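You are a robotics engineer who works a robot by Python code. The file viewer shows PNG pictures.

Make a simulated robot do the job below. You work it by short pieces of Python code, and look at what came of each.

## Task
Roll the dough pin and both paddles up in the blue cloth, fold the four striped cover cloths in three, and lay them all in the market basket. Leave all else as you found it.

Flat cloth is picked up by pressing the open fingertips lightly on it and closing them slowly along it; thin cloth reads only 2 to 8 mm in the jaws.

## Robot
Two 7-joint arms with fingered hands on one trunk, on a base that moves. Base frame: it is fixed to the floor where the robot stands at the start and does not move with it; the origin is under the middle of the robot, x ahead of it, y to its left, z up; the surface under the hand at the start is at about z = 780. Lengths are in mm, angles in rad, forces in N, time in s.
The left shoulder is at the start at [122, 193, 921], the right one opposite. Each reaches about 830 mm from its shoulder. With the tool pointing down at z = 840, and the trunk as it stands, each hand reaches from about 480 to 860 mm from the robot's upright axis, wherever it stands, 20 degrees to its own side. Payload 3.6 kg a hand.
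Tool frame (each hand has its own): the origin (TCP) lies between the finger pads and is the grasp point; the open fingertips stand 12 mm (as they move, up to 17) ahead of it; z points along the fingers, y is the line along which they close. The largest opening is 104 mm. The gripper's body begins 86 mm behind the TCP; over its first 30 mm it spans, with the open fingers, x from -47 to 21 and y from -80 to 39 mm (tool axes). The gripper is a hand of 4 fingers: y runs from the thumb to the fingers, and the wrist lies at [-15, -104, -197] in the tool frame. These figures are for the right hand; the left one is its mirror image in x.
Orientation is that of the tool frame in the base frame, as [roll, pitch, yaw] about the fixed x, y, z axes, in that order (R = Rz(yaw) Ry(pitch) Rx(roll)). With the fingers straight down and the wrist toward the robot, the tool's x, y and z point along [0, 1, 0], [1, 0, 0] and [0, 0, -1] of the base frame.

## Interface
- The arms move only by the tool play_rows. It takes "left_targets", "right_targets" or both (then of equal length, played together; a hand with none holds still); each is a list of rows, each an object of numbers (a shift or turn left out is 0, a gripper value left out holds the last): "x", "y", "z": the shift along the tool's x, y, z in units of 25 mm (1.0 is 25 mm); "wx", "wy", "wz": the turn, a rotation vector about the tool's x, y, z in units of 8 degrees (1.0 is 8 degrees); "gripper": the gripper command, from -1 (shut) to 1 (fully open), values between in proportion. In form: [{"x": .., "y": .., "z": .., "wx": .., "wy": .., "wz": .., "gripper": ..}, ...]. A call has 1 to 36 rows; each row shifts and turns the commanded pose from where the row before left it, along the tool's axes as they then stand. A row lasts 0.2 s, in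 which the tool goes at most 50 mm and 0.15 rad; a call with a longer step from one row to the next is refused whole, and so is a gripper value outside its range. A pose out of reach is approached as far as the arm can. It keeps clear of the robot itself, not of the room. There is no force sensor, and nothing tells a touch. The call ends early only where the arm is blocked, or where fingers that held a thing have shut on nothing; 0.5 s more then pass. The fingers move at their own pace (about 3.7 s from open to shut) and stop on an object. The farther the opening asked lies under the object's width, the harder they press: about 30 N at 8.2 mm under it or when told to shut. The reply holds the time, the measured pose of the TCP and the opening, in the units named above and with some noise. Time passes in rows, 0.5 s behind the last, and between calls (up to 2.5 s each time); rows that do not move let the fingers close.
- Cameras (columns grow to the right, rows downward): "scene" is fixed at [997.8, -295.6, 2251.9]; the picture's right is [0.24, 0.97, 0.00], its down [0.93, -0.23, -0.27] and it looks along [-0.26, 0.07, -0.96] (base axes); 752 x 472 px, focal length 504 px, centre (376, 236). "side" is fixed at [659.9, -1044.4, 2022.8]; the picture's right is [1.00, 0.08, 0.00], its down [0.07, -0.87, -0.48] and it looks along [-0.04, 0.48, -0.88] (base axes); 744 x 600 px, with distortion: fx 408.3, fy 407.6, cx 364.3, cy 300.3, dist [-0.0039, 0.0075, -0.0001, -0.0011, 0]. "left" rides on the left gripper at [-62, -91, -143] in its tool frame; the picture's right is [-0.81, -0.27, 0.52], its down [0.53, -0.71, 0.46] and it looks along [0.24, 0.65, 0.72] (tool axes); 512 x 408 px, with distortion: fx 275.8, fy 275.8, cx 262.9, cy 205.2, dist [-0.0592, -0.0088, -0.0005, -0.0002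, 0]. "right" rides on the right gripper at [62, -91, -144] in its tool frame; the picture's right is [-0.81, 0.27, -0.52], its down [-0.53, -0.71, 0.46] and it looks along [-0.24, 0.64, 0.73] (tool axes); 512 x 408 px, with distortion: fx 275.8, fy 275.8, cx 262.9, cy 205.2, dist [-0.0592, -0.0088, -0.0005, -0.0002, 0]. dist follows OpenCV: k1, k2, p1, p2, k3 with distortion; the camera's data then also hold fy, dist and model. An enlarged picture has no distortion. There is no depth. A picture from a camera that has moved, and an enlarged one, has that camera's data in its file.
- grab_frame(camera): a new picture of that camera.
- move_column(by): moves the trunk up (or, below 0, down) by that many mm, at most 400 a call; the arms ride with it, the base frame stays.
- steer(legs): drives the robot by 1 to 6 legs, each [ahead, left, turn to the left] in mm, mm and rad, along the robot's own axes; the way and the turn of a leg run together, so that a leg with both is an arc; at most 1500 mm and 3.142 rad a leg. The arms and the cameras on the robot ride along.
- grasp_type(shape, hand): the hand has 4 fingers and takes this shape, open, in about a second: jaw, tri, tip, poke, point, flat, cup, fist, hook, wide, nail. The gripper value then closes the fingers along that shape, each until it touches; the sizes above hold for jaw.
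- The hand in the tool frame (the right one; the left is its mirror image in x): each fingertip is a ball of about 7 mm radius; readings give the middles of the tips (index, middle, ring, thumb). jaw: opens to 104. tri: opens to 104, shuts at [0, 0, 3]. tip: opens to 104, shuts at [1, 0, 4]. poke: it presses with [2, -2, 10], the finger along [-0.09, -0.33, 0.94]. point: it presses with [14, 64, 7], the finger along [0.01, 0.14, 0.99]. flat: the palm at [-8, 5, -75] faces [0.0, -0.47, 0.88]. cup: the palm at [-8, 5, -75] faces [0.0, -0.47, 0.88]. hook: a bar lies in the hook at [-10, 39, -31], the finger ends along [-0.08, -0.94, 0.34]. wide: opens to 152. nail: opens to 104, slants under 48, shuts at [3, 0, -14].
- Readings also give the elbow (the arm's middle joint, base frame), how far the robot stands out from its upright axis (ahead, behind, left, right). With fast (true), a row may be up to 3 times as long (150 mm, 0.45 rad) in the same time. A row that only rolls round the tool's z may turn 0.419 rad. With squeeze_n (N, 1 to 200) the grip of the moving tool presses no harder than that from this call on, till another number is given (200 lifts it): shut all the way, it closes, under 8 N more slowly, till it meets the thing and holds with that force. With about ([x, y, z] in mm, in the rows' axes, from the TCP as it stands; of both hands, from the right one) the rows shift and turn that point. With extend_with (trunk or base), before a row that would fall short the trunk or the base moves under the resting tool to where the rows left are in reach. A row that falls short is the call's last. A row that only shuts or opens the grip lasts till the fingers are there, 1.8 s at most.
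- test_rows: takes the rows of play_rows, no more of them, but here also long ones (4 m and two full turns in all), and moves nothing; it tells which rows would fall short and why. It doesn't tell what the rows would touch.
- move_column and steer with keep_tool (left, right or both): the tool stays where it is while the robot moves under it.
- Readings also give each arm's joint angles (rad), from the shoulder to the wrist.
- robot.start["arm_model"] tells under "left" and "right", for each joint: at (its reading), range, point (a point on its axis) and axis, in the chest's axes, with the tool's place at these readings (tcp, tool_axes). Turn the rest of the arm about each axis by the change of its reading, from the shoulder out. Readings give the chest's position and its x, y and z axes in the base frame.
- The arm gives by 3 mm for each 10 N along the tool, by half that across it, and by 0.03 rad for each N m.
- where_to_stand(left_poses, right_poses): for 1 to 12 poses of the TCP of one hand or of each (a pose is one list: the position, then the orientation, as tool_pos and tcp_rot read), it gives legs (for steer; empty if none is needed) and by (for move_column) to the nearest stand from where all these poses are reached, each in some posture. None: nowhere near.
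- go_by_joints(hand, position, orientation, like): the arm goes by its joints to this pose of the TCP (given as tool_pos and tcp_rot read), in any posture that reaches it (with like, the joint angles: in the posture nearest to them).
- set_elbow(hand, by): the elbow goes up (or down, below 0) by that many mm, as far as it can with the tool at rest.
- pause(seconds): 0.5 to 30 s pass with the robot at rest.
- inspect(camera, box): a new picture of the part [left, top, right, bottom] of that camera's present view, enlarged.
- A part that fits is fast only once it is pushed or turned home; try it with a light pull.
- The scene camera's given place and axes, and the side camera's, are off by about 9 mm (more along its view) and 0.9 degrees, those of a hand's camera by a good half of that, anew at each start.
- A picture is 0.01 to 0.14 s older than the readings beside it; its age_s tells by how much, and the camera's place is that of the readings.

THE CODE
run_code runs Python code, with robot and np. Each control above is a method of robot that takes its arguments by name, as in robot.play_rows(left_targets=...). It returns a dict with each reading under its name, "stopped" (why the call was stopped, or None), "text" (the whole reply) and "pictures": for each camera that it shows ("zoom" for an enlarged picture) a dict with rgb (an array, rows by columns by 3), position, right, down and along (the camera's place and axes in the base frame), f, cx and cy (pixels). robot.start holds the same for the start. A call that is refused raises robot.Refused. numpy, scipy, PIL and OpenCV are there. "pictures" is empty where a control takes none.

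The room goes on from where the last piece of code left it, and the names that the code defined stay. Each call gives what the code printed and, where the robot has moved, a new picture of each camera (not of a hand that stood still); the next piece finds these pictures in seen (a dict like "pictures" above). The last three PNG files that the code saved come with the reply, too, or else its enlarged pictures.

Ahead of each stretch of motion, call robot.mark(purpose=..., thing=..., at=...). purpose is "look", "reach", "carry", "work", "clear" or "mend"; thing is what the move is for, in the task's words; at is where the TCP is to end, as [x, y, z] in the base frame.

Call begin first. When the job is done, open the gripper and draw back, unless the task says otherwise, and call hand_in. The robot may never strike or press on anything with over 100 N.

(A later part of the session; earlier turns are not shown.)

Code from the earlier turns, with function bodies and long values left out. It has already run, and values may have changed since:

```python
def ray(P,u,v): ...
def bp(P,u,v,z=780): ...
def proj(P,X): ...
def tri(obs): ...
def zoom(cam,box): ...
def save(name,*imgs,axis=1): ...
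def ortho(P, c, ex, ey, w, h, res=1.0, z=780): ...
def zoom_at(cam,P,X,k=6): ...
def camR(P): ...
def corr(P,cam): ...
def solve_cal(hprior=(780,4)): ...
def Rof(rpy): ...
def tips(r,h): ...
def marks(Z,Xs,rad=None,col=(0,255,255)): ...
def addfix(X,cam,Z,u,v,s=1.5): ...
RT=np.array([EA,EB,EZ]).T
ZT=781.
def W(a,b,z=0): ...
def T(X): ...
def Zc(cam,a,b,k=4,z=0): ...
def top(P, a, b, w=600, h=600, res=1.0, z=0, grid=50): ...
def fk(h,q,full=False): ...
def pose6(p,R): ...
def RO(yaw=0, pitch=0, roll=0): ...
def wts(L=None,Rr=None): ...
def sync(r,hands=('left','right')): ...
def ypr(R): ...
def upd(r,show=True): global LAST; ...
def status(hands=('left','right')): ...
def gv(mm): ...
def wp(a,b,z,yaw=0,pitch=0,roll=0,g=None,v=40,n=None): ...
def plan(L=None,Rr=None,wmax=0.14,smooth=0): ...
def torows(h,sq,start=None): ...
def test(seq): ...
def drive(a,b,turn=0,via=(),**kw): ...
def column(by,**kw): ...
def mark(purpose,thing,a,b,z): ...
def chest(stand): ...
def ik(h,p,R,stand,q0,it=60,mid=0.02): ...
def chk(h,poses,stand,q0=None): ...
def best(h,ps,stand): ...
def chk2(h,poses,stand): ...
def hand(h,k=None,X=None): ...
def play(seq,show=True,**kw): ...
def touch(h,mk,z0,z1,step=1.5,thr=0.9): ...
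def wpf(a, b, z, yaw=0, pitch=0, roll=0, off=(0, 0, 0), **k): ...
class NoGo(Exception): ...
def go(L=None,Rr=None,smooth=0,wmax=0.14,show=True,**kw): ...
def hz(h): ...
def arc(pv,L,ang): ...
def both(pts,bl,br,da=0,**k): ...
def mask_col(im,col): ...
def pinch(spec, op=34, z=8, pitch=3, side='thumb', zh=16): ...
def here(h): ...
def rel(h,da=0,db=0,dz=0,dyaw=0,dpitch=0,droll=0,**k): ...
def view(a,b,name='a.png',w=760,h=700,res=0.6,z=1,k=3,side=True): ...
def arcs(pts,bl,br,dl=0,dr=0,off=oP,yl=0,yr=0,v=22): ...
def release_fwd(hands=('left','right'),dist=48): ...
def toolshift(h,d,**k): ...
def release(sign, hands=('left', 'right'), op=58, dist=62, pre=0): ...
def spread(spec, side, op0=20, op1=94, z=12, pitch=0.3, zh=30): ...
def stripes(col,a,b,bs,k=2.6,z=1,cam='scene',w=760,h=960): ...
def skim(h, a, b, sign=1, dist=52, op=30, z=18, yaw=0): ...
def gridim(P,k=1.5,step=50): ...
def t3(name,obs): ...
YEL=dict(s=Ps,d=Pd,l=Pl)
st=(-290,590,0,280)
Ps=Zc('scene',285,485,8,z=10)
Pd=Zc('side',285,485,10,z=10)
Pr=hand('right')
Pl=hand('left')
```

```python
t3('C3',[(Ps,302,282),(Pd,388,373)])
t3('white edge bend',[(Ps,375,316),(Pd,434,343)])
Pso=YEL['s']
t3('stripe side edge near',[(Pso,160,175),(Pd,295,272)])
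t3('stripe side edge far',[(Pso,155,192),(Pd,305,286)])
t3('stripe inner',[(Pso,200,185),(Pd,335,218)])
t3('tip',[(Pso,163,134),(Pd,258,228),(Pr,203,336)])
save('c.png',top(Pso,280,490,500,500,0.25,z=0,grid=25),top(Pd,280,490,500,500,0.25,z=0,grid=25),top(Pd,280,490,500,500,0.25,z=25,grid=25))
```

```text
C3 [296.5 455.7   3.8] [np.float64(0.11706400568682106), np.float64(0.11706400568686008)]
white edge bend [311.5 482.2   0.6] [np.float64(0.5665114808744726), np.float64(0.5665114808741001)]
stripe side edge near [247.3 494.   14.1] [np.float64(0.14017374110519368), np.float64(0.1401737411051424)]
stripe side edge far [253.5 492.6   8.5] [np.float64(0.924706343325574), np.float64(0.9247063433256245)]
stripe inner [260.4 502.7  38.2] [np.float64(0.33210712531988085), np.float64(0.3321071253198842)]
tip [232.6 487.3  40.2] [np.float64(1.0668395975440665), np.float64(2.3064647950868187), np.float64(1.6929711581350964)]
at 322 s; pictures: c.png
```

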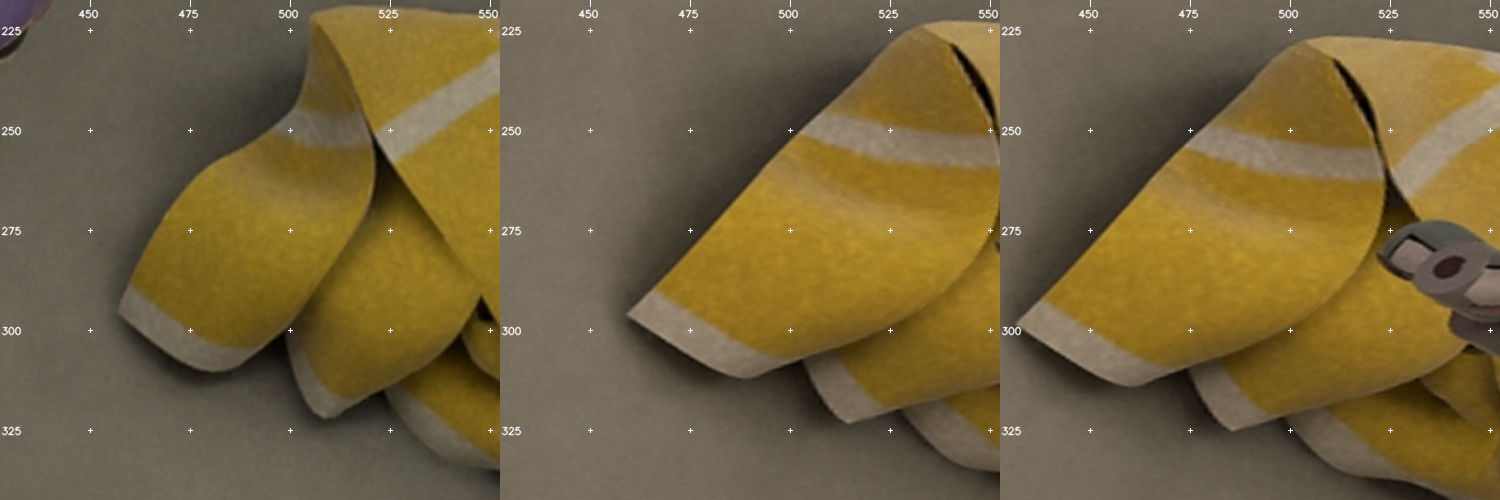

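```python
mark('reach','yellow striped cloth',272,490,9)
d=np.array([np.cos(np.radians(-32)),np.sin(np.radians(-32))]); e=np.array([310.5,465]); c=e-d*22.5
r=go(None,[wp(*c,55,-32,2,g=44,v=25)],show=False)
r=pinch({'right':(*e,-32)},op=44,z=8,pitch=2,side='fingers')
mark('work','yellow striped cloth',320,540,545)
r=go(None,[rel('right',dz=12,v=6),rel('right',dz=55,v=15)])
print(r['right_fingertips'])
save('a.png',hz('right'),Zc('side',285,485,8,z=30),Zc('scene',285,485,8,z=30))
```

```text
t 325.1 axis [-288.4  587.9] turn 0.2 chest [-245.   587.9  431.9] bow 24.9 [-435.0, 101.0]
  right [291.9 477.   12.8] ypr [-31.8   1.5   0.2] err [0.5 0.  4.8] open 44.4 tipz [ 9.9 10.  14.2  8.9] elbow [ 38. 290. 291.] q [1.54, 0.44, -1.59, 1.46, 0.49, -1.41, 1.78]
t 327.9 axis [-288.5  588. ] turn 0.2 chest [-244.8  588.   431.7] bow 24.9 [-435.0, 101.0]
  right [274.6 486.6  13.2] ypr [-31.9   1.8   0.2] err [ 1.  -1.4  4.2] open 0.0 tipz [ 8.8  8.6 13.3  9.9] elbow [ 35. 290. 286.] q [1.52, 0.44, -1.59, 1.53, 0.46, -1.47, 1.83]
right [[3.8, 6.7, 4.6], [-8.0, 5.0, 4.7], [-28.4, -0.2, -0.2], [0.9, -9.9, 3.0]]
t 329.4 axis [-288.4  587.9] turn 0.2 chest [-244.4  587.7  432.4] bow 24.9 [-435.0, 101.0]
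  right [273.6 487.   63.9] ypr [-31.9   1.8   0.1] err [-0.  -1.1 -0.1] open 0.0 tipz [58.9 61.9 64.  59.7] elbow [ 41. 279. 309.] q [1.6, 0.48, -1.55, 1.64, 0.53, -1.57, 1.8]
[[6.4, 8.7, 5.3], [-12.7, 0.2, 2.0], [-28.4, -0.2, -0.2], [1.5, -6.9, 4.0]]
at 329 s; pictures: scene, right, side
```

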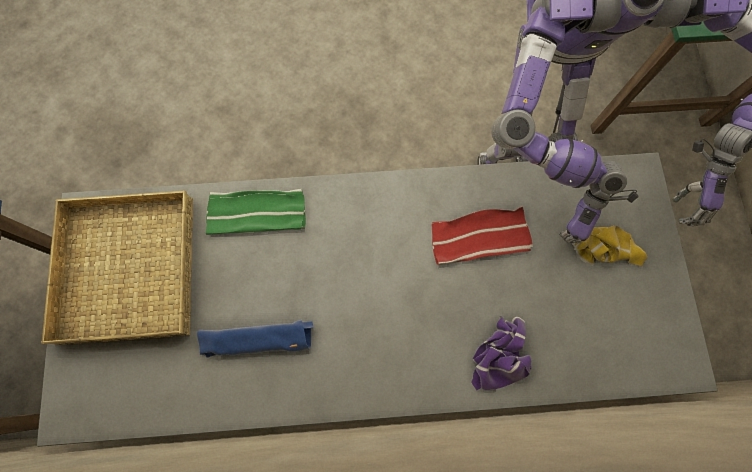

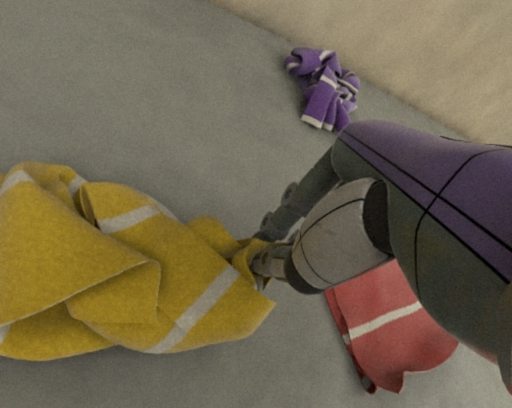

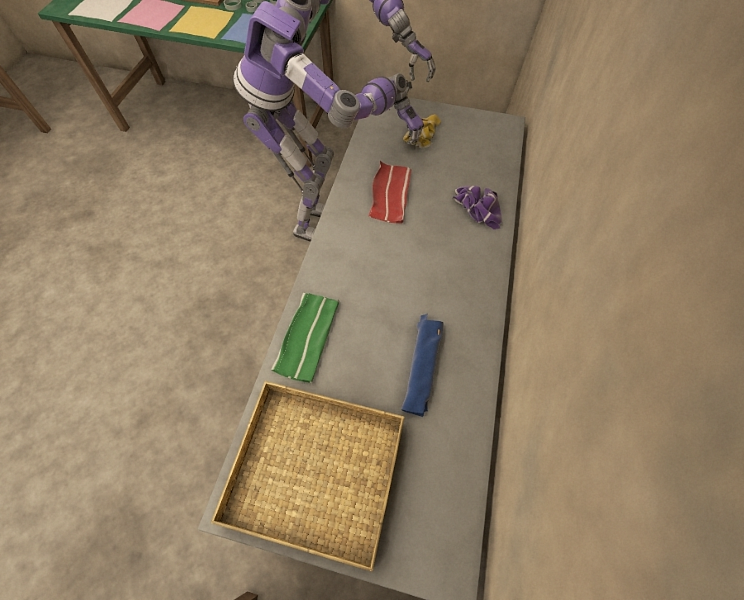

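View a.png

```text
The path a.png is not an absolute path, it should start with `/`. Maybe you meant /a.png?
```

```python
save('e.png',hz('right'),Zc('side',275,487,10,z=45),Zc('scene',275,487,10,z=45))
```

```text
at 329 s; pictures: none, as the robot has not moved
```

```python
save('a.png',hz('right'),hand('left',3,W(275,487,45))); save('b.png',Zc('side',275,487,10,z=45),Zc('scene',275,487,10,z=45))
```

```text
at 329 s; pictures: a.png, b.png
```

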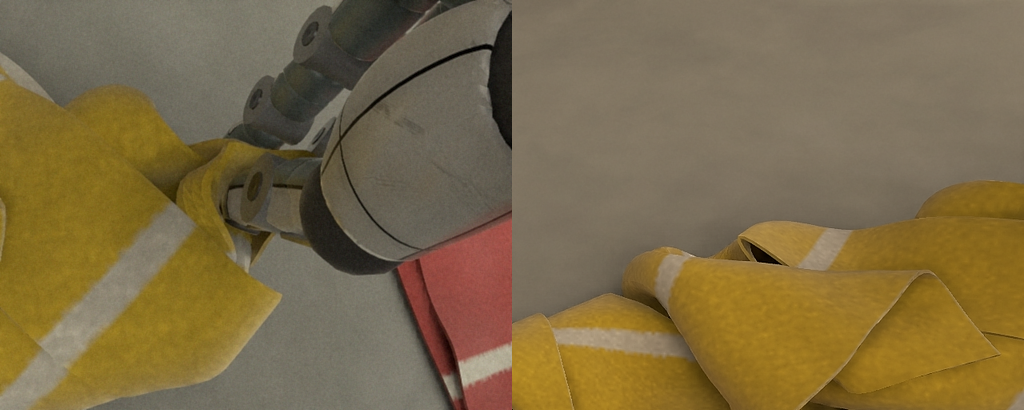

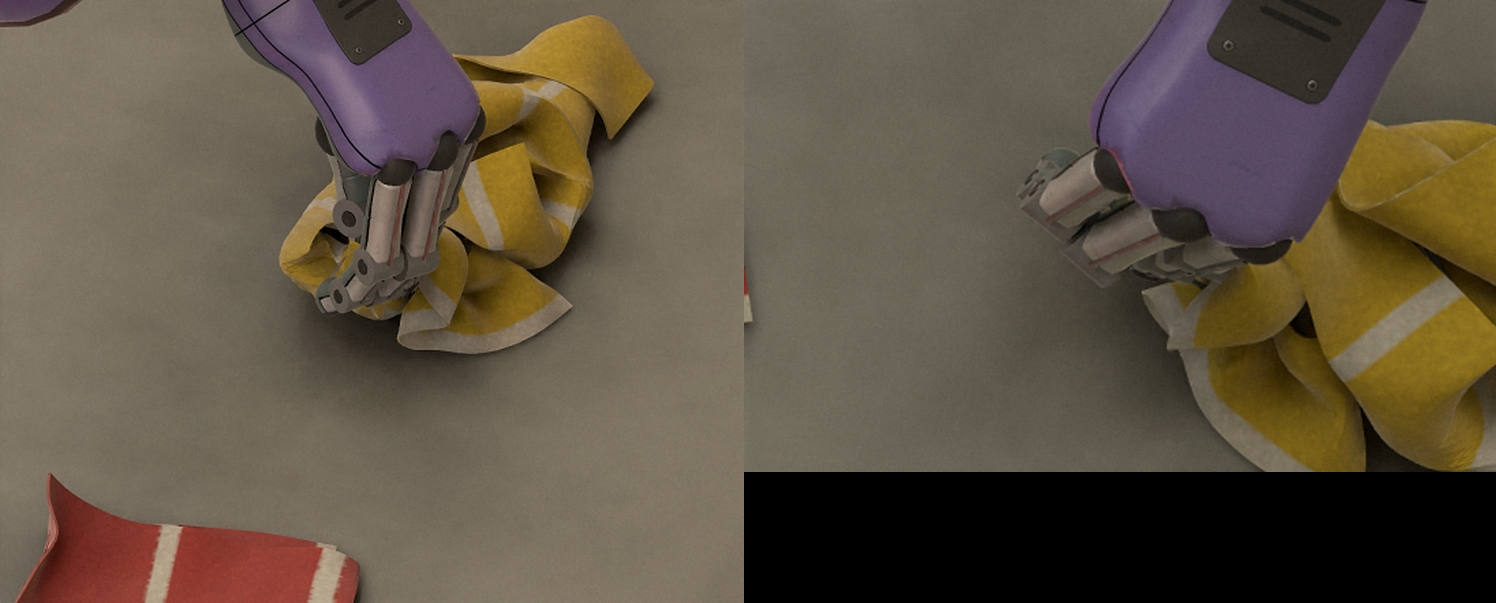

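```python
mark('work','yellow striped cloth',320,540,520)
Rr=[wp(280,500,160,-26,8,v=22),wp(300,525,340,-13,24,v=28),wp(320,540,520,0,42,v=28)]
L=[wp(250,775,175,0,4,-28),wp(275,785,215,0,2,-50),wp(300,790,250,0,0,-72)]
r=go(L,Rr,smooth=1)
Pl=hand('left'); Pd=Zc('side',320,540,4,z=260); Ps=Zc('scene',320,540,3,z=260)
save('a.png',gridim(Ps,1),gridim(Pd,1)); save('b.png',gridim(Pl,2))
```

```text
t 333.7 axis [-288.4  587.9] turn 0.2 chest [-244.6  587.8  433.3] bow 24.8 [-435.0, 101.0]
  left [300.1 788.6 249.3] ypr [  0.1   0.2 -71.9] err [ 0.1 -1.4 -0.7] open 49.0 tipz [253.8 238.1 222.5 248.4] elbow [ -87. 1040.  318.] q [1.25, 1.05, -0.9, 1.47, 2.43, -0.62, 0.08]
  right [320.8 538.4 520.3] ypr [-0.1 41.8  0.1] err [ 0.8 -1.6  0.3] open 0.0 tipz [522.1 517.8 520.3 515.1] elbow [ 44. 258. 505.] q [2.26, 0.55, -1.32, 1.88, 0.58, -1.49, 1.26]
at 334 s; pictures: scene, right, left, side, a.png, b.png
```

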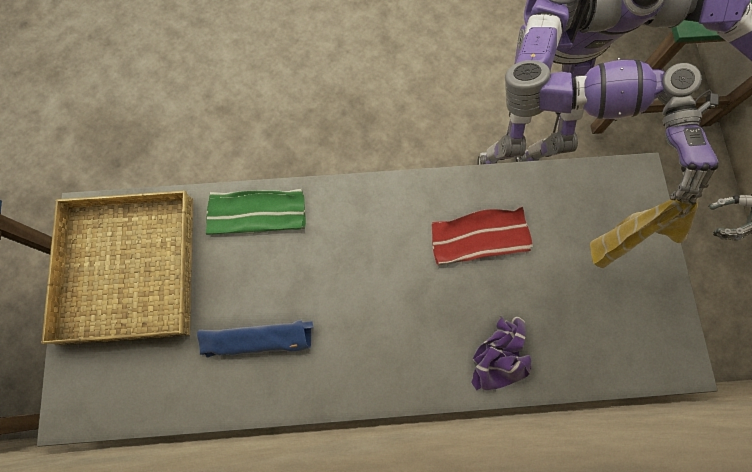

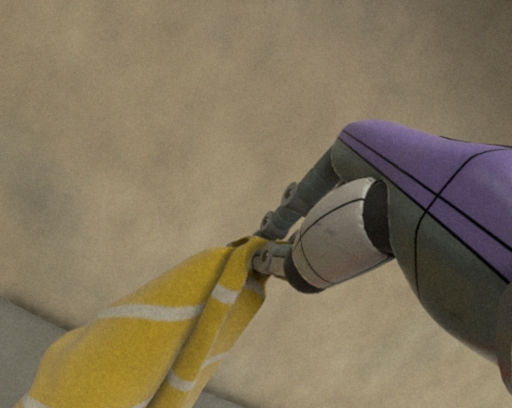

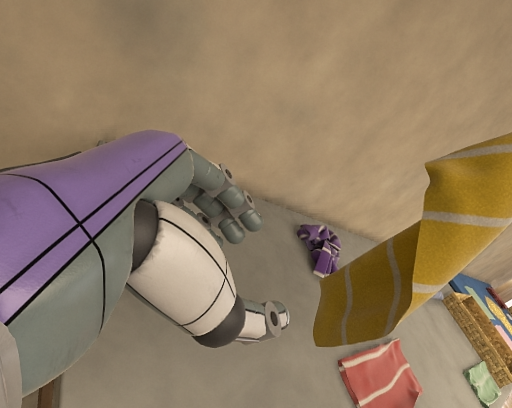

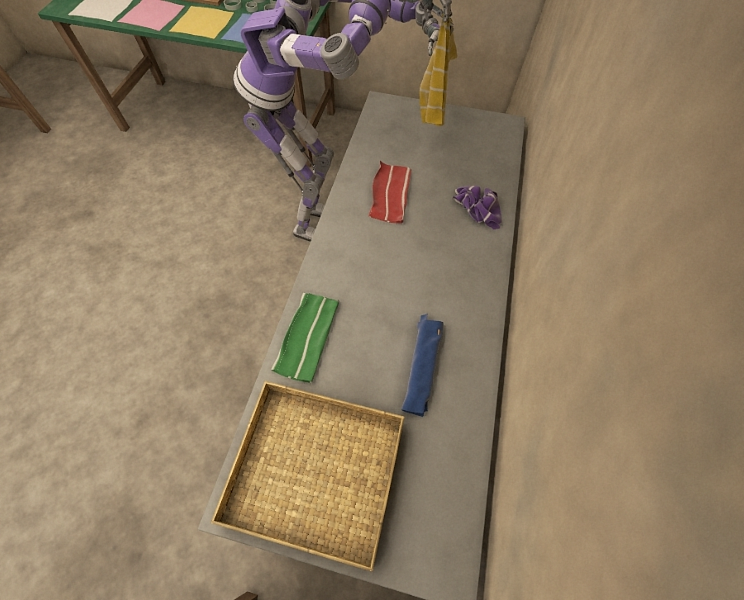

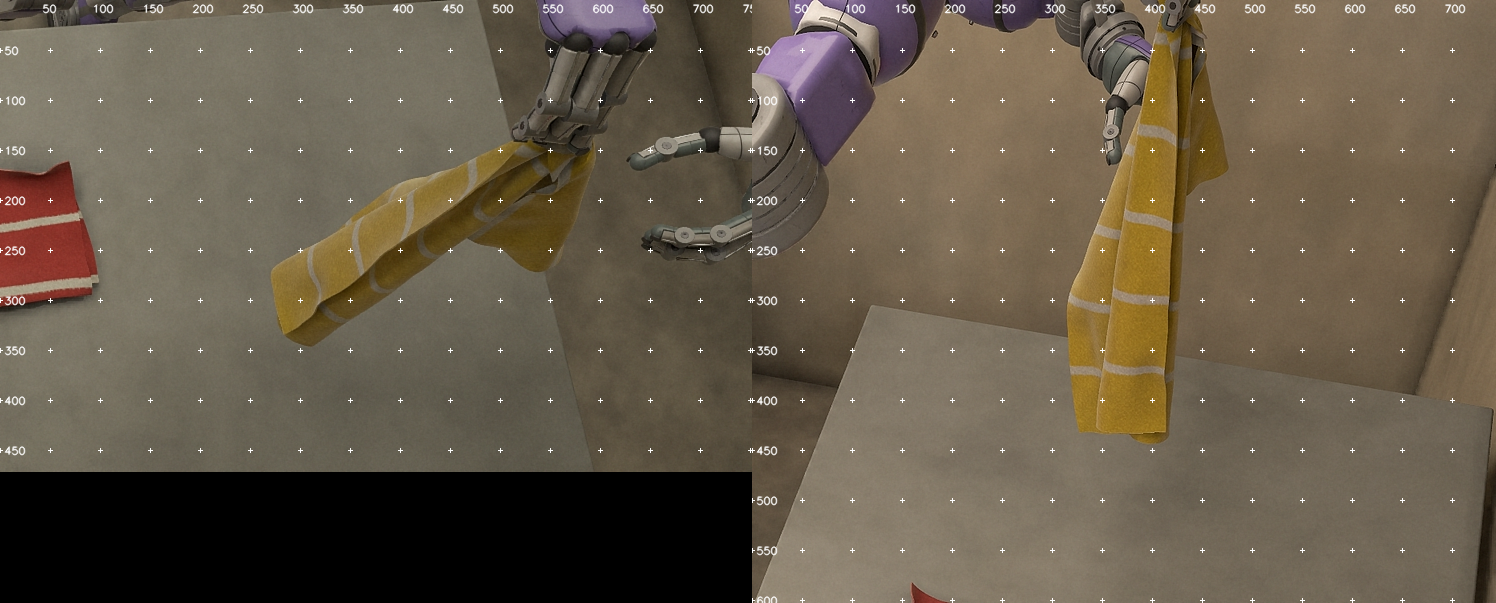

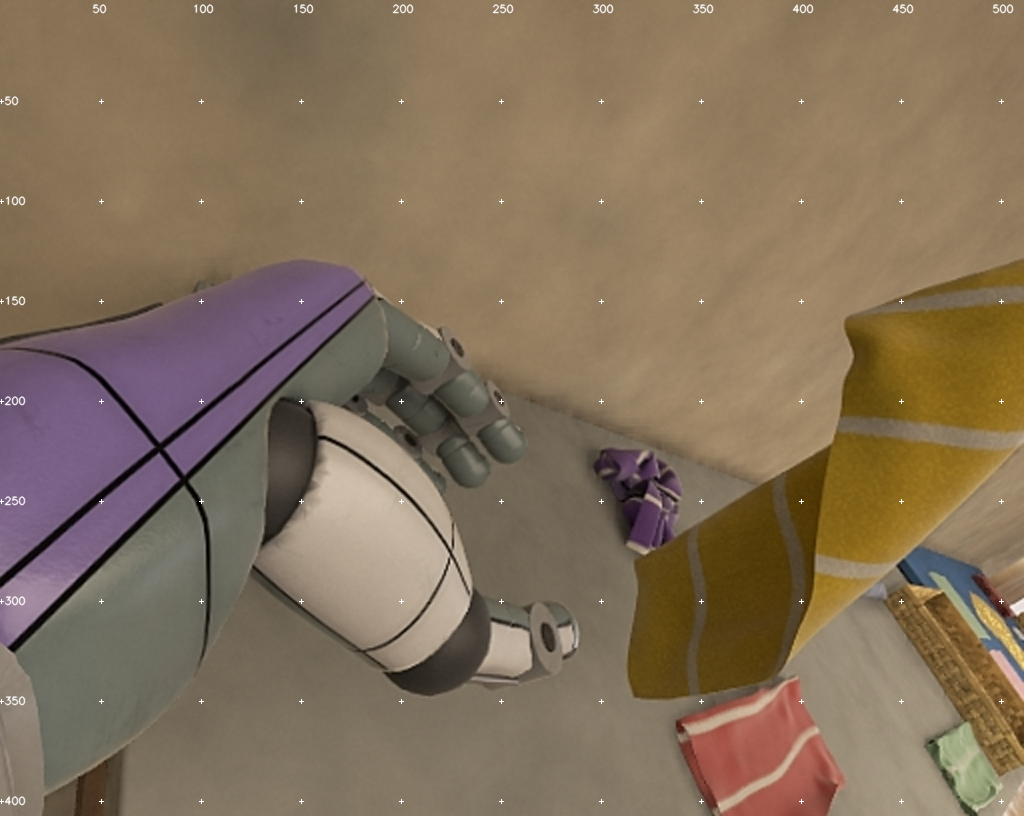

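```python
Ps=corr(zoom('scene',[640,180,715,255]),'scene'); Pd=corr(zoom('side',[405,0,485,80]),'side'); Pl=corr(zoom('left',[380,110,512,300]),'left')
def bright(im,g=1.6): return np.clip(im.astype(float)*g,0,255).astype(np.uint8)
save('a.png',bright(gridim(Ps,1.5))); save('b.png',bright(gridim(Pd,1.3)),bright(gridim(Pl,1.5),1.3)); print(Ps['rgb'].shape,Pd['rgb'].shape,Pl['rgb'].shape)
```

```text
(472, 752, 3) (603, 744, 3) (410, 512, 3)
at 336 s; pictures: a.png, b.png
```

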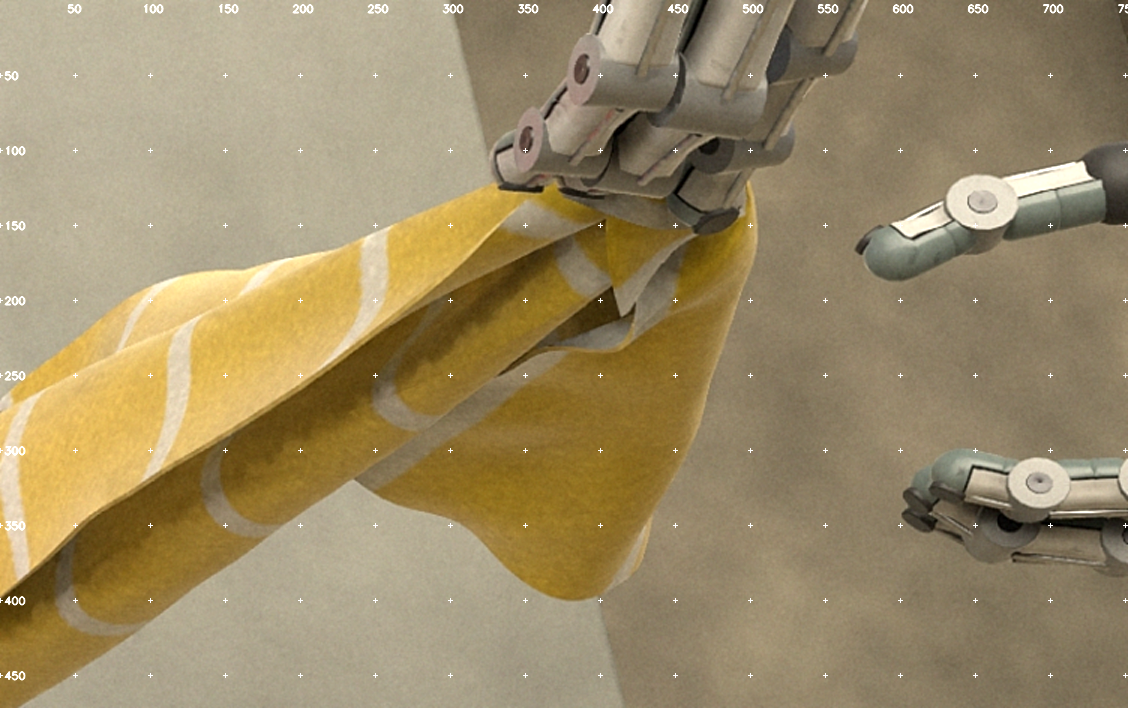

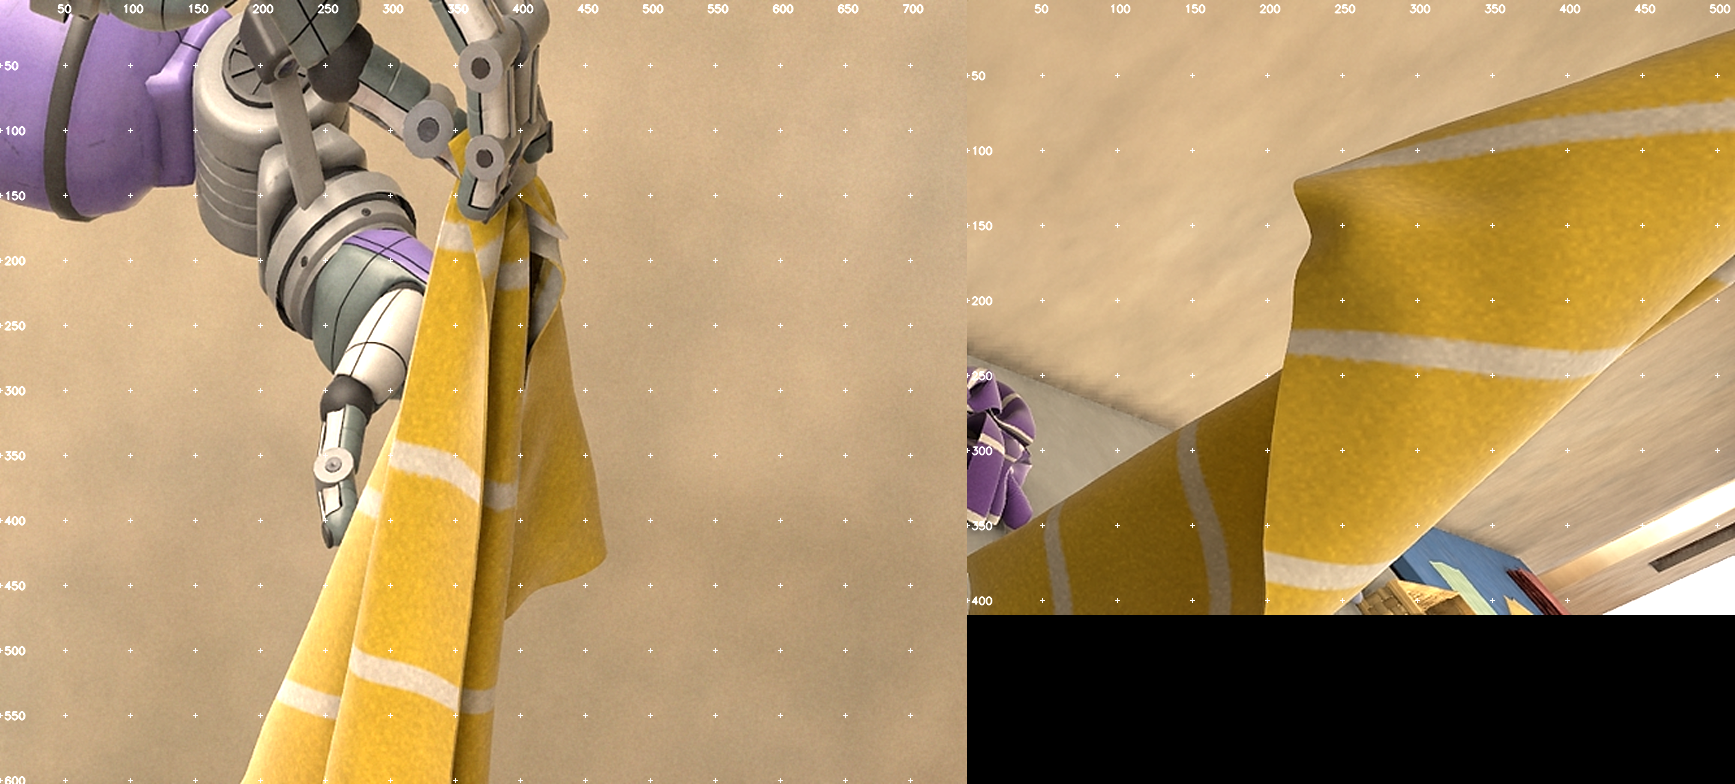

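```python
t3('flute tip',[(Ps,390,400),(Pd,466,428),(Pl,218,122)])
t3('stripe2 at edge',[(Pl,214,227),(Ps,390,400)])
def ray(P,u,v,zs): return [T(bp(P,u,v,ZT+z)) for z in zs]
for nm,(u,v) in dict(C4=(237,320),e1=(300,345),e2=(340,378),w1=(335,255),w2=(420,230)).items():
    print(nm)
    for z in (240,255,270,285,300,315,400,450,480):
        X=bp(Ps,u,v,ZT+z); X=np.ravel(X); print('   ',T(X),'side px',proj(Pd,X)[0].round(),'left px',proj(Pl,X)[0].round())
```

```text
flute tip [381.5 608.8 355. ] [np.float64(1.0985054476604483), np.float64(1.0617270775288625), np.float64(0.7125941424660305)]
stripe2 at edge [354.6 621.8 320.7] [np.float64(20.472832933358514), np.float64(20.47283293335825)]
C4
Traceback (most recent call last):
  File "code109", line 7, in <module>
    X=bp(Ps,u,v,ZT+z); X=np.ravel(X); print('   ',T(X),'side px',proj(Pd,X)[0].round(),'left px',proj(Pl,X)[0].round())
  File "code2", line 16, in bp
    o,d=ray(P,u,v); return o+d*(z-o[2])/d[2]
        ~~~^^^^^^^
TypeError: ray() missing 1 required positional argument: 'zs'
at 336 s; pictures: none, as the robot has not moved
```

```python
import linecache
exec(''.join(linecache.getlines('code2')[4:14]))
for nm,(u,v) in dict(C4=(237,320),e1=(300,345),e2=(340,378),w1=(335,255)).items():
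    print(nm)
    for z in (285,300,315,330,345,400,450):
        X=bp(Ps,u,v,ZT+z); print('   ',T(X),'side px',proj(Pd,X)[0].round(),'left px',proj(Pl,X)[0].round())
t3('C3 tip',[(Ps,413,210),(Pd,436,183)])
t3('w2',[(Ps,420,230),(Pd,434,215)])
for nm,(u,v),(u2,v2) in [('fl2 s141',(255,275),(385,385)),('fl2 s211',(140,330),(370,540))]: t3(nm,[(Ps,u,v),(Pd,u2,v2)])
```

```text
C4
    [328.7 601.  285. ] side px [330. 562.] left px [174. 284.]
    [332.5 591.9 300. ] side px [340. 545.] left px [201. 265.]
    [336.2 582.7 315. ] side px [349. 528.] left px [228. 246.]
    [339.9 573.6 330. ] side px [359. 510.] left px [254. 227.]
    [343.7 564.5 345. ] side px [370. 492.] left px [281. 209.]
    [357.4 531.  400. ] side px [409. 422.] left px [375. 141.]
    [369.9 500.6 450. ] side px [448. 352.] left px [459.  82.]
e1
    [340.7 623.5 285. ] side px [361. 539.] left px [141. 258.]
    [344.3 614.1 300. ] side px [370. 522.] left px [169. 239.]
    [347.9 604.7 315. ] side px [380. 505.] left px [197. 220.]
    [351.5 595.3 330. ] side px [390. 488.] left px [225. 201.]
    [355.1 585.9 345. ] side px [400. 470.] left px [252. 182.]
    [368.2 551.4 400. ] side px [439. 400.] left px [351. 115.]
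    [380.2 520.  450. ] side px [478. 331.] left px [437.  57.]
e2
    [355.2 636.1 285. ] side px [393. 529.] left px [114. 231.]
    [358.6 626.5 300. ] side px [402. 512.] left px [143. 213.]
    [362. 617. 315.] side px [412. 495.] left px [171. 194.]
    [365.4 607.4 330. ] side px [421. 478.] left px [199. 176.]
    [368.8 597.8 345. ] side px [431. 460.] left px [226. 158.]
    [381.3 562.7 400. ] side px [470. 390.] left px [326.  93.]
    [392.7 530.8 450. ] side px [509. 321.] left px [414.  36.]
w1
    [305.1 646.1 285. ] side px [299. 502.] left px [164. 309.]
    [309.1 636.4 300. ] side px [308. 486.] left px [195. 286.]
    [313.2 626.7 315. ] side px [318. 469.] left px [227. 263.]
    [317.2 617.  330. ] side px [328. 452.] left px [258. 241.]
    [321.3 607.3 345. ] side px [338. 434.] left px [288. 219.]
    [336.1 571.8 400. ] side px [377. 365.] left px [397. 141.]
    [349.5 539.5 450. ] side px [416. 297.] left px [491.  73.]
C3 tip [349.3 537.2 498.7] [np.float64(0.03253939631961555), np.float64(0.03253939631978016)]
w2 [350.5 551.7 478.3] [np.float64(0.11298915865396174), np.float64(0.11298915865392521)]
fl2 s141 [344.  533.5 413.1] [np.float64(0.7284811559057995), np.float64(0.7284811559061274)]
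fl2 s211 [347.7 525.1 347.2] [np.float64(2.3025753192526834), np.float64(2.302575319252655)]
at 336 s; pictures: none, as the robot has not moved
```

```python
def on_ray(P,u,v,Xt,dist):
    o,d=ray(P,u,v); w=o-W(*Xt); b_=w@d; c_=w@w-dist**2; D=b_*b_-c_
    if D<0: return [T(o-d*b_)]
    return [T(o+d*(-b_-np.sqrt(D))),T(o+d*(-b_+np.sqrt(D)))]
tip=(381.5,608.8,355)
c=on_ray(Pl,214,227,tip,70); print(c)
for X in c:
    print(X,'scene px',proj(Ps,W(*X))[0],'->',on_ray(Pl,199,378,X,70))
print(t3('stripe1 at edge',[(Ps,420,380),(Pl,228,118)]))
st=(-288,588,0,280)
for yaw in (-30,-15,0):
    chk2('left',[(368,602,370,yaw,0,-80)],st)
```

```text
[array([326.2, 636.5, 322.3]), array([359.8, 556.9, 313.3])]
[326.2 636.5 322.3] scene px [378.9 279.7] -> [array([271.6, 656. , 283. ]), array([280.3, 618.6, 272.5])]
[359.8 556.9 313.3] scene px [182.6 384.9] -> [array([294.5, 558. , 255.4])]
stripe1 at edge [374.8 618.4 358.7] [np.float64(0.07254077154435784), np.float64(0.07254077154423591)]
[374.8 618.4 358.7]
left (-288, 588, 0, 280)
    (368, 602, 370, -30, 0, -80) err 2 margin 0.16 dist 603 elbow [ 86. 804. 405.] [1.86, 0.08, -0.1, 0.19, 1.54, -1.51, -0.05]
left (-288, 588, 0, 280)
    (368, 602, 370, -15, 0, -80) err 0 margin 0.76 dist 547 elbow [ 47. 876. 304.] [1.52, 0.36, -0.55, 1.06, 1.84, -1.03, 0.44]
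left (-288, 588, 0, 280)
    (368, 602, 370, 0, 0, -80) err 0 margin 0.91 dist 491 elbow [ 20. 918. 286.] [1.42, 0.51, -0.67, 1.43, 1.55, -0.67, 0.9]
at 336 s; pictures: none, as the robot has not moved
```

```python
mark('reach','yellow striped cloth',272,592,375)
r=go([wp(275,735,372,0,0,-82,g=66,n=14)],[wp(320,540,520,76,28,n=14)])
r=robot.pause(seconds=1.0); upd(r,False)
Ps=corr(zoom('scene',[640,160,715,235]),'scene'); Pd=corr(zoom('side',[385,0,465,80]),'side'); Pl=hand('left')
save('a.png',bright(gridim(Ps,1.5))); save('b.png',bright(gridim(Pd,1.3)),bright(gridim(Pl,1.5),1.3))
```

```text
t 339.6 axis [-288.4  587.9] turn 0.2 chest [-244.1  588.1  432. ] bow 24.9 [-435.0, 101.0]
  left [275.4 733.4 371.7] ypr [  0.1  -0.1 -81.8] err [ 0.4 -1.6 -0.3] open 64.1 tipz [376.7 359.6 343.7 371.4] elbow [ -90. 1054.  356.] q [1.44, 1.14, -0.97, 1.77, 2.38, -0.44, 0.47]
  right [320.9 538.8 519.8] ypr [76.3 28.1 -0. ] err [ 0.9 -1.2 -0.2] open 0.0 tipz [519.1 516.5 519.9 516.2] elbow [ 60. 284. 485.] q [2.16, 0.44, -0.95, 0.92, 2.06, -1.36, -0.72]
at 341 s; pictures: scene, right, left, side, a.png, b.png
```

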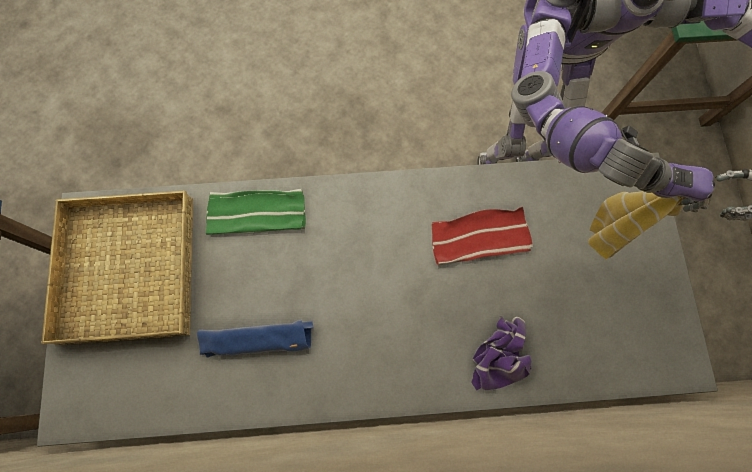

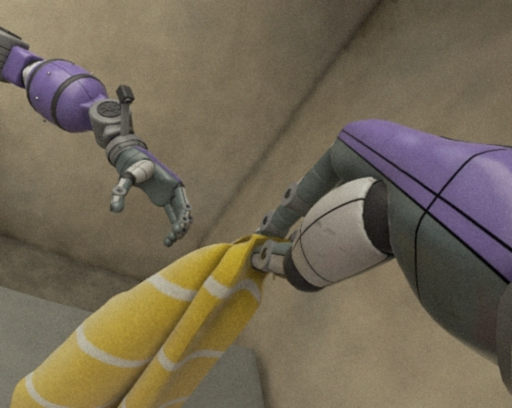

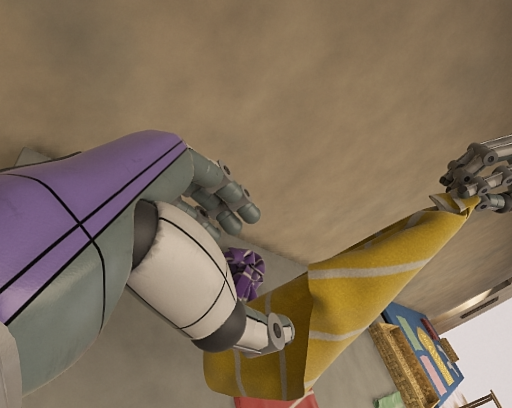

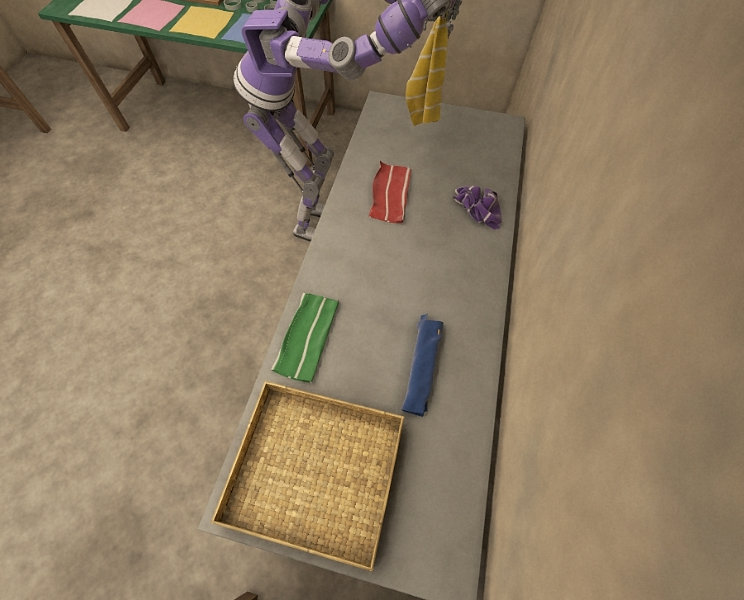

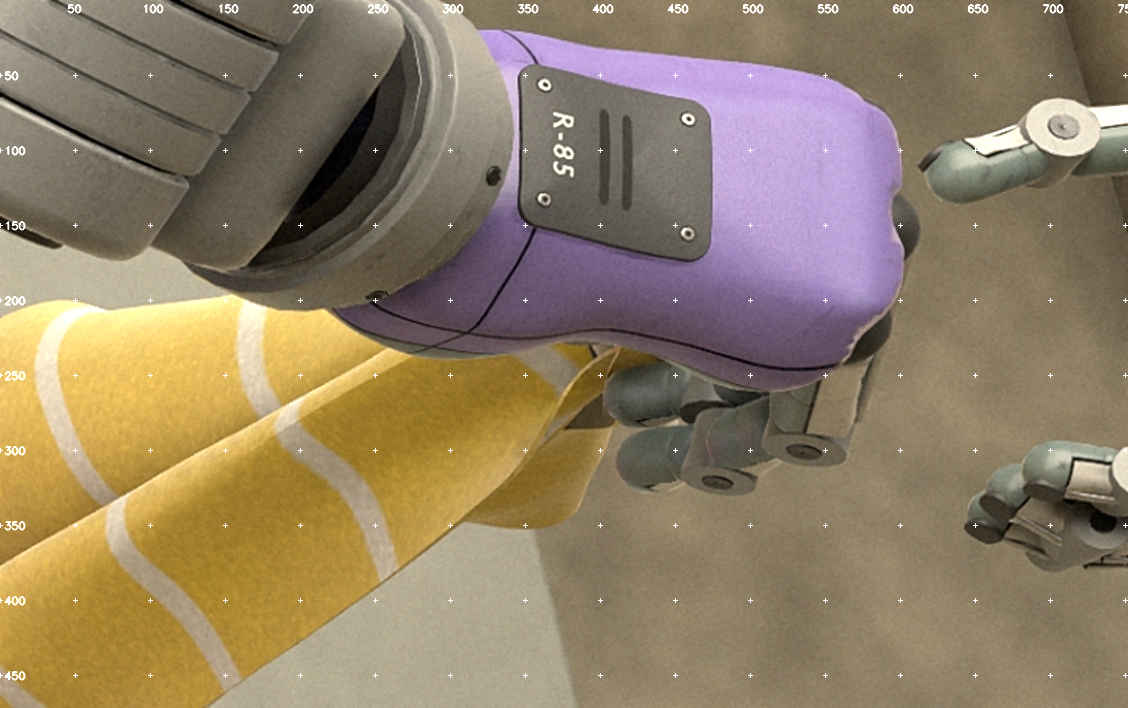

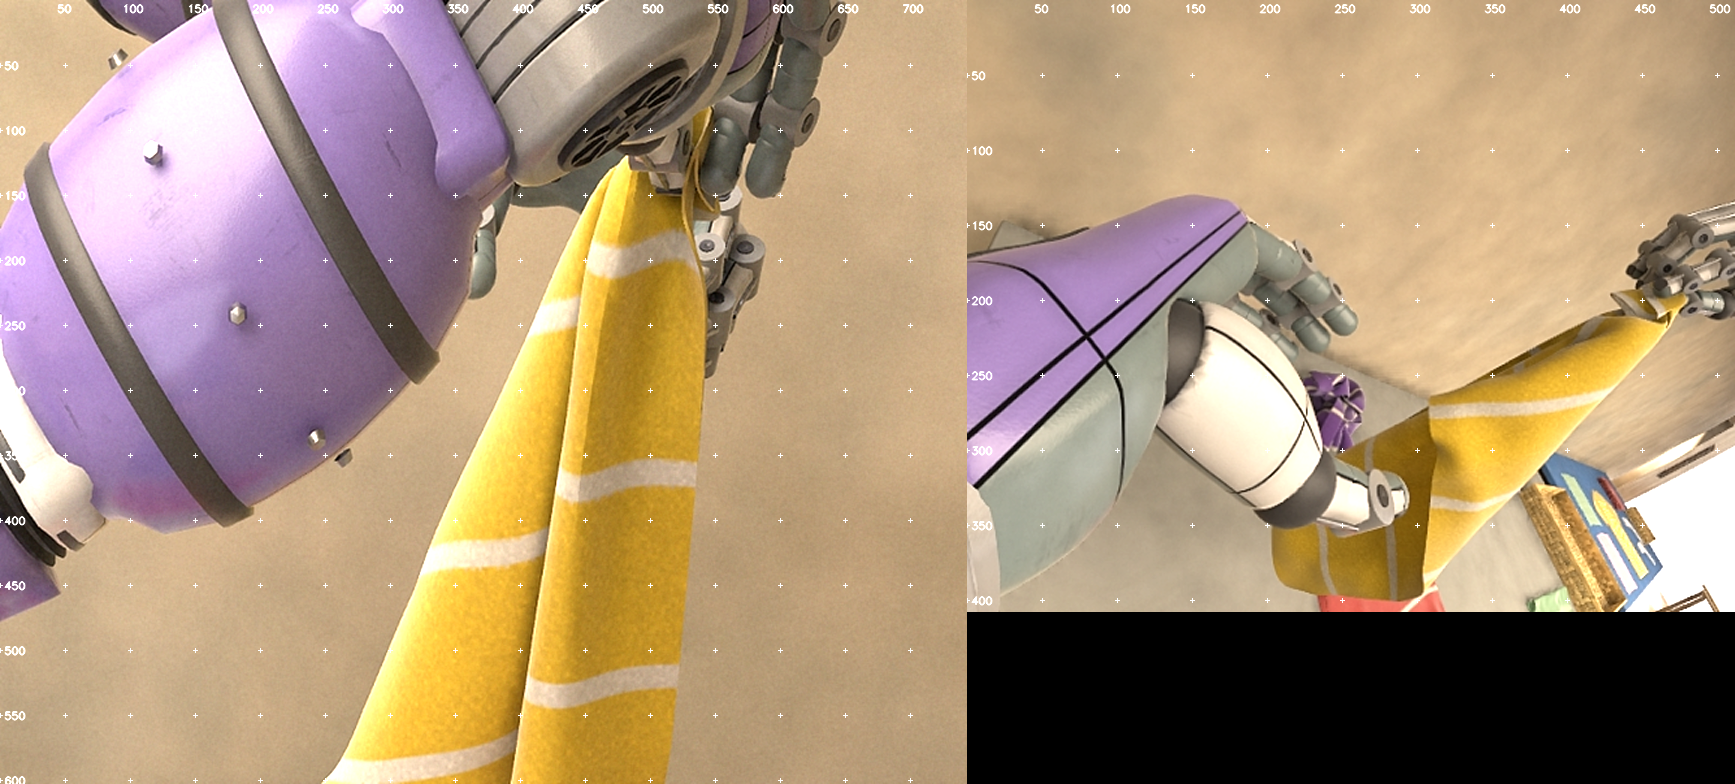

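```python
Pz=corr(zoom('left',[270,220,400,324]),'left'); save('a.png',bright(gridim(Pz,1.8),1.3))
X=t3('tip',[(Ps,372,348),(Pl,309,266)])
print(on_ray(Pl,310,334,X,70))
for nm,(u,v) in dict(e=(310,347),tip2=(345,352),up=(400,300)).items():
    print(nm,[T(bp(Ps,u,v,ZT+z)) for z in (350,360,380)])
```

```text
tip [311.9 617.8 354.8] [np.float64(0.32604242988739834), np.float64(0.32604242988750837)]
[array([247.3, 640.2, 339.7]), array([259.6, 592.9, 315.5])]
e [array([308.7, 597.8, 350. ]), array([311.5, 591.4, 360. ]), array([317.2, 578.6, 380. ])]
tip2 [array([311.6, 610.6, 350. ]), array([314.4, 604. , 360. ]), array([320., 591., 380.])]
up [array([292.8, 636.3, 350. ]), array([295.8, 629.6, 360. ]), array([301.7, 616.1, 380. ])]
at 341 s; pictures: a.png
```

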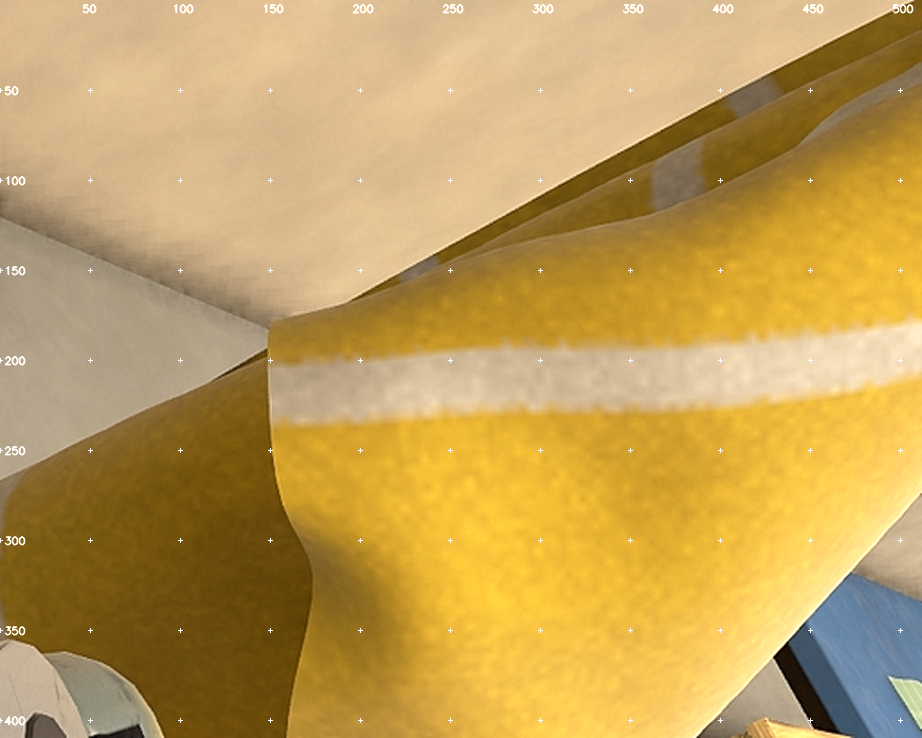

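```python
mark('reach','yellow striped cloth',301,598,372)
r=go([wp(298,655,372,0,0,-82,g=52,v=28),wp(300,598,372,0,0,-82,g=46,v=14),wp(301,598,372,0,0,-82,g=(46,0),n=9),wp(301,598,372,0,0,-82,g=0,n=2)],None)
print(r['left_fingertips'])
save('a.png',hz('left'),bright(corr(zoom('scene',[640,160,715,235]),'scene')['rgb']))
```

```text
t 346.5 axis [-288.4  587.9] turn 0.2 chest [-243.9  587.8  431.1] bow 25.0 [-435.0, 101.0]
  left [301.  596.1 371.8] ypr [  0.1  -0.1 -81.8] err [-0.  -1.9 -0.2] open 5.2 tipz [376.8 360.8 343.6 374.3] elbow [  -4. 1001.  411.] q [1.96, 0.87, -1.63, 1.78, 1.97, -0.04, 1.04]
[[-5.7, 11.7, 4.2], [10.9, 7.2, 1.3], [28.5, 6.2, 0.0], [-2.4, 1.0, -1.0]]
at 347 s; pictures: scene, left, side, a.png
```

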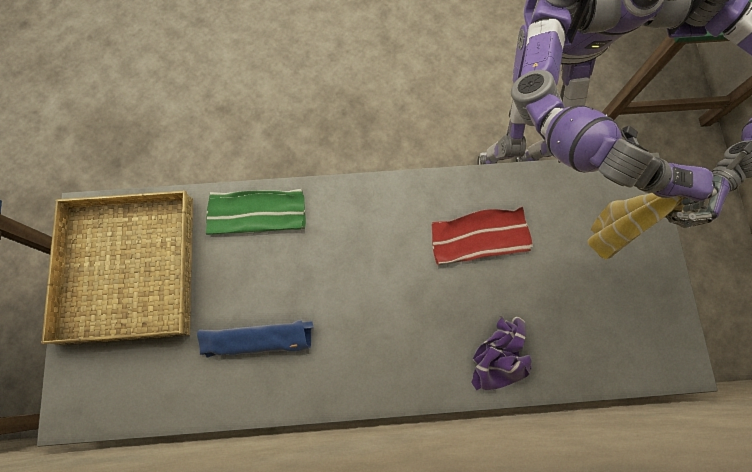

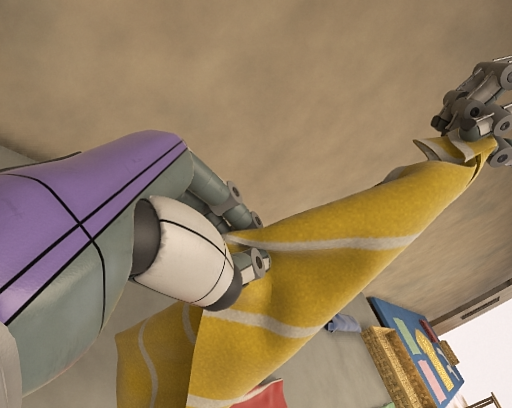

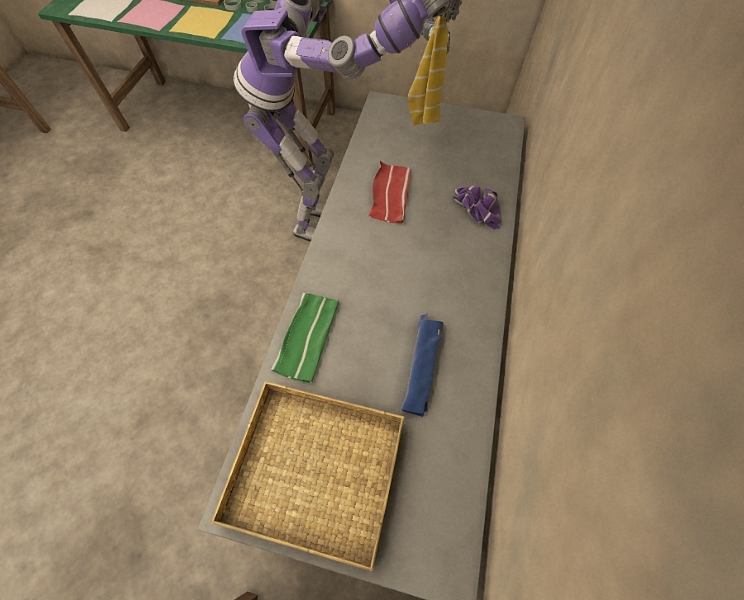

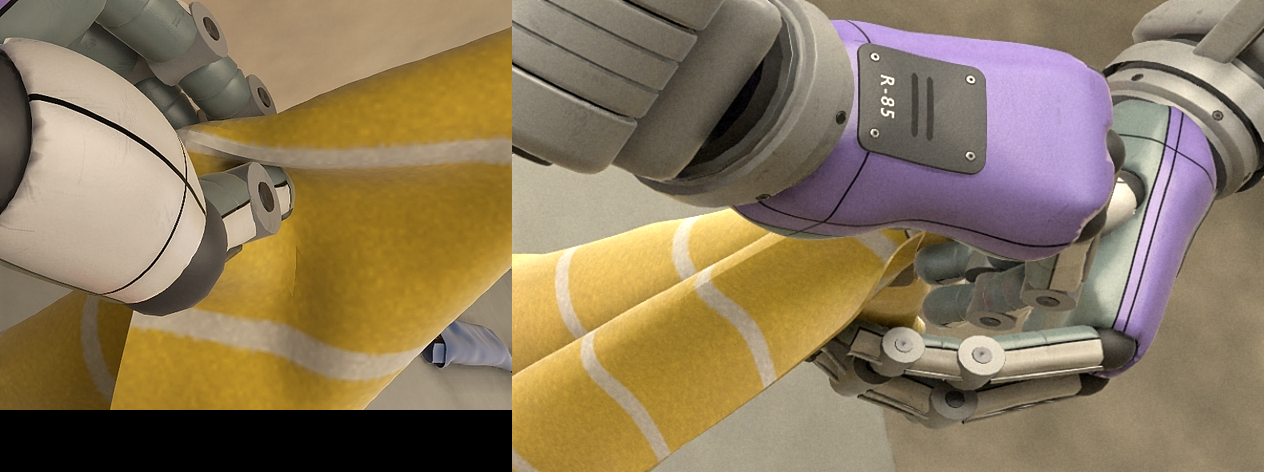

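```python
Pz=corr(zoom('left',[380,100,512,205]),'left'); Pq=corr(zoom('right',[170,205,320,325]),'right')
save('a.png',bright(gridim(Pz,1.7),1.4),bright(gridim(Pq,1.7),1.4))
```

```text
at 348 s; pictures: a.png
```

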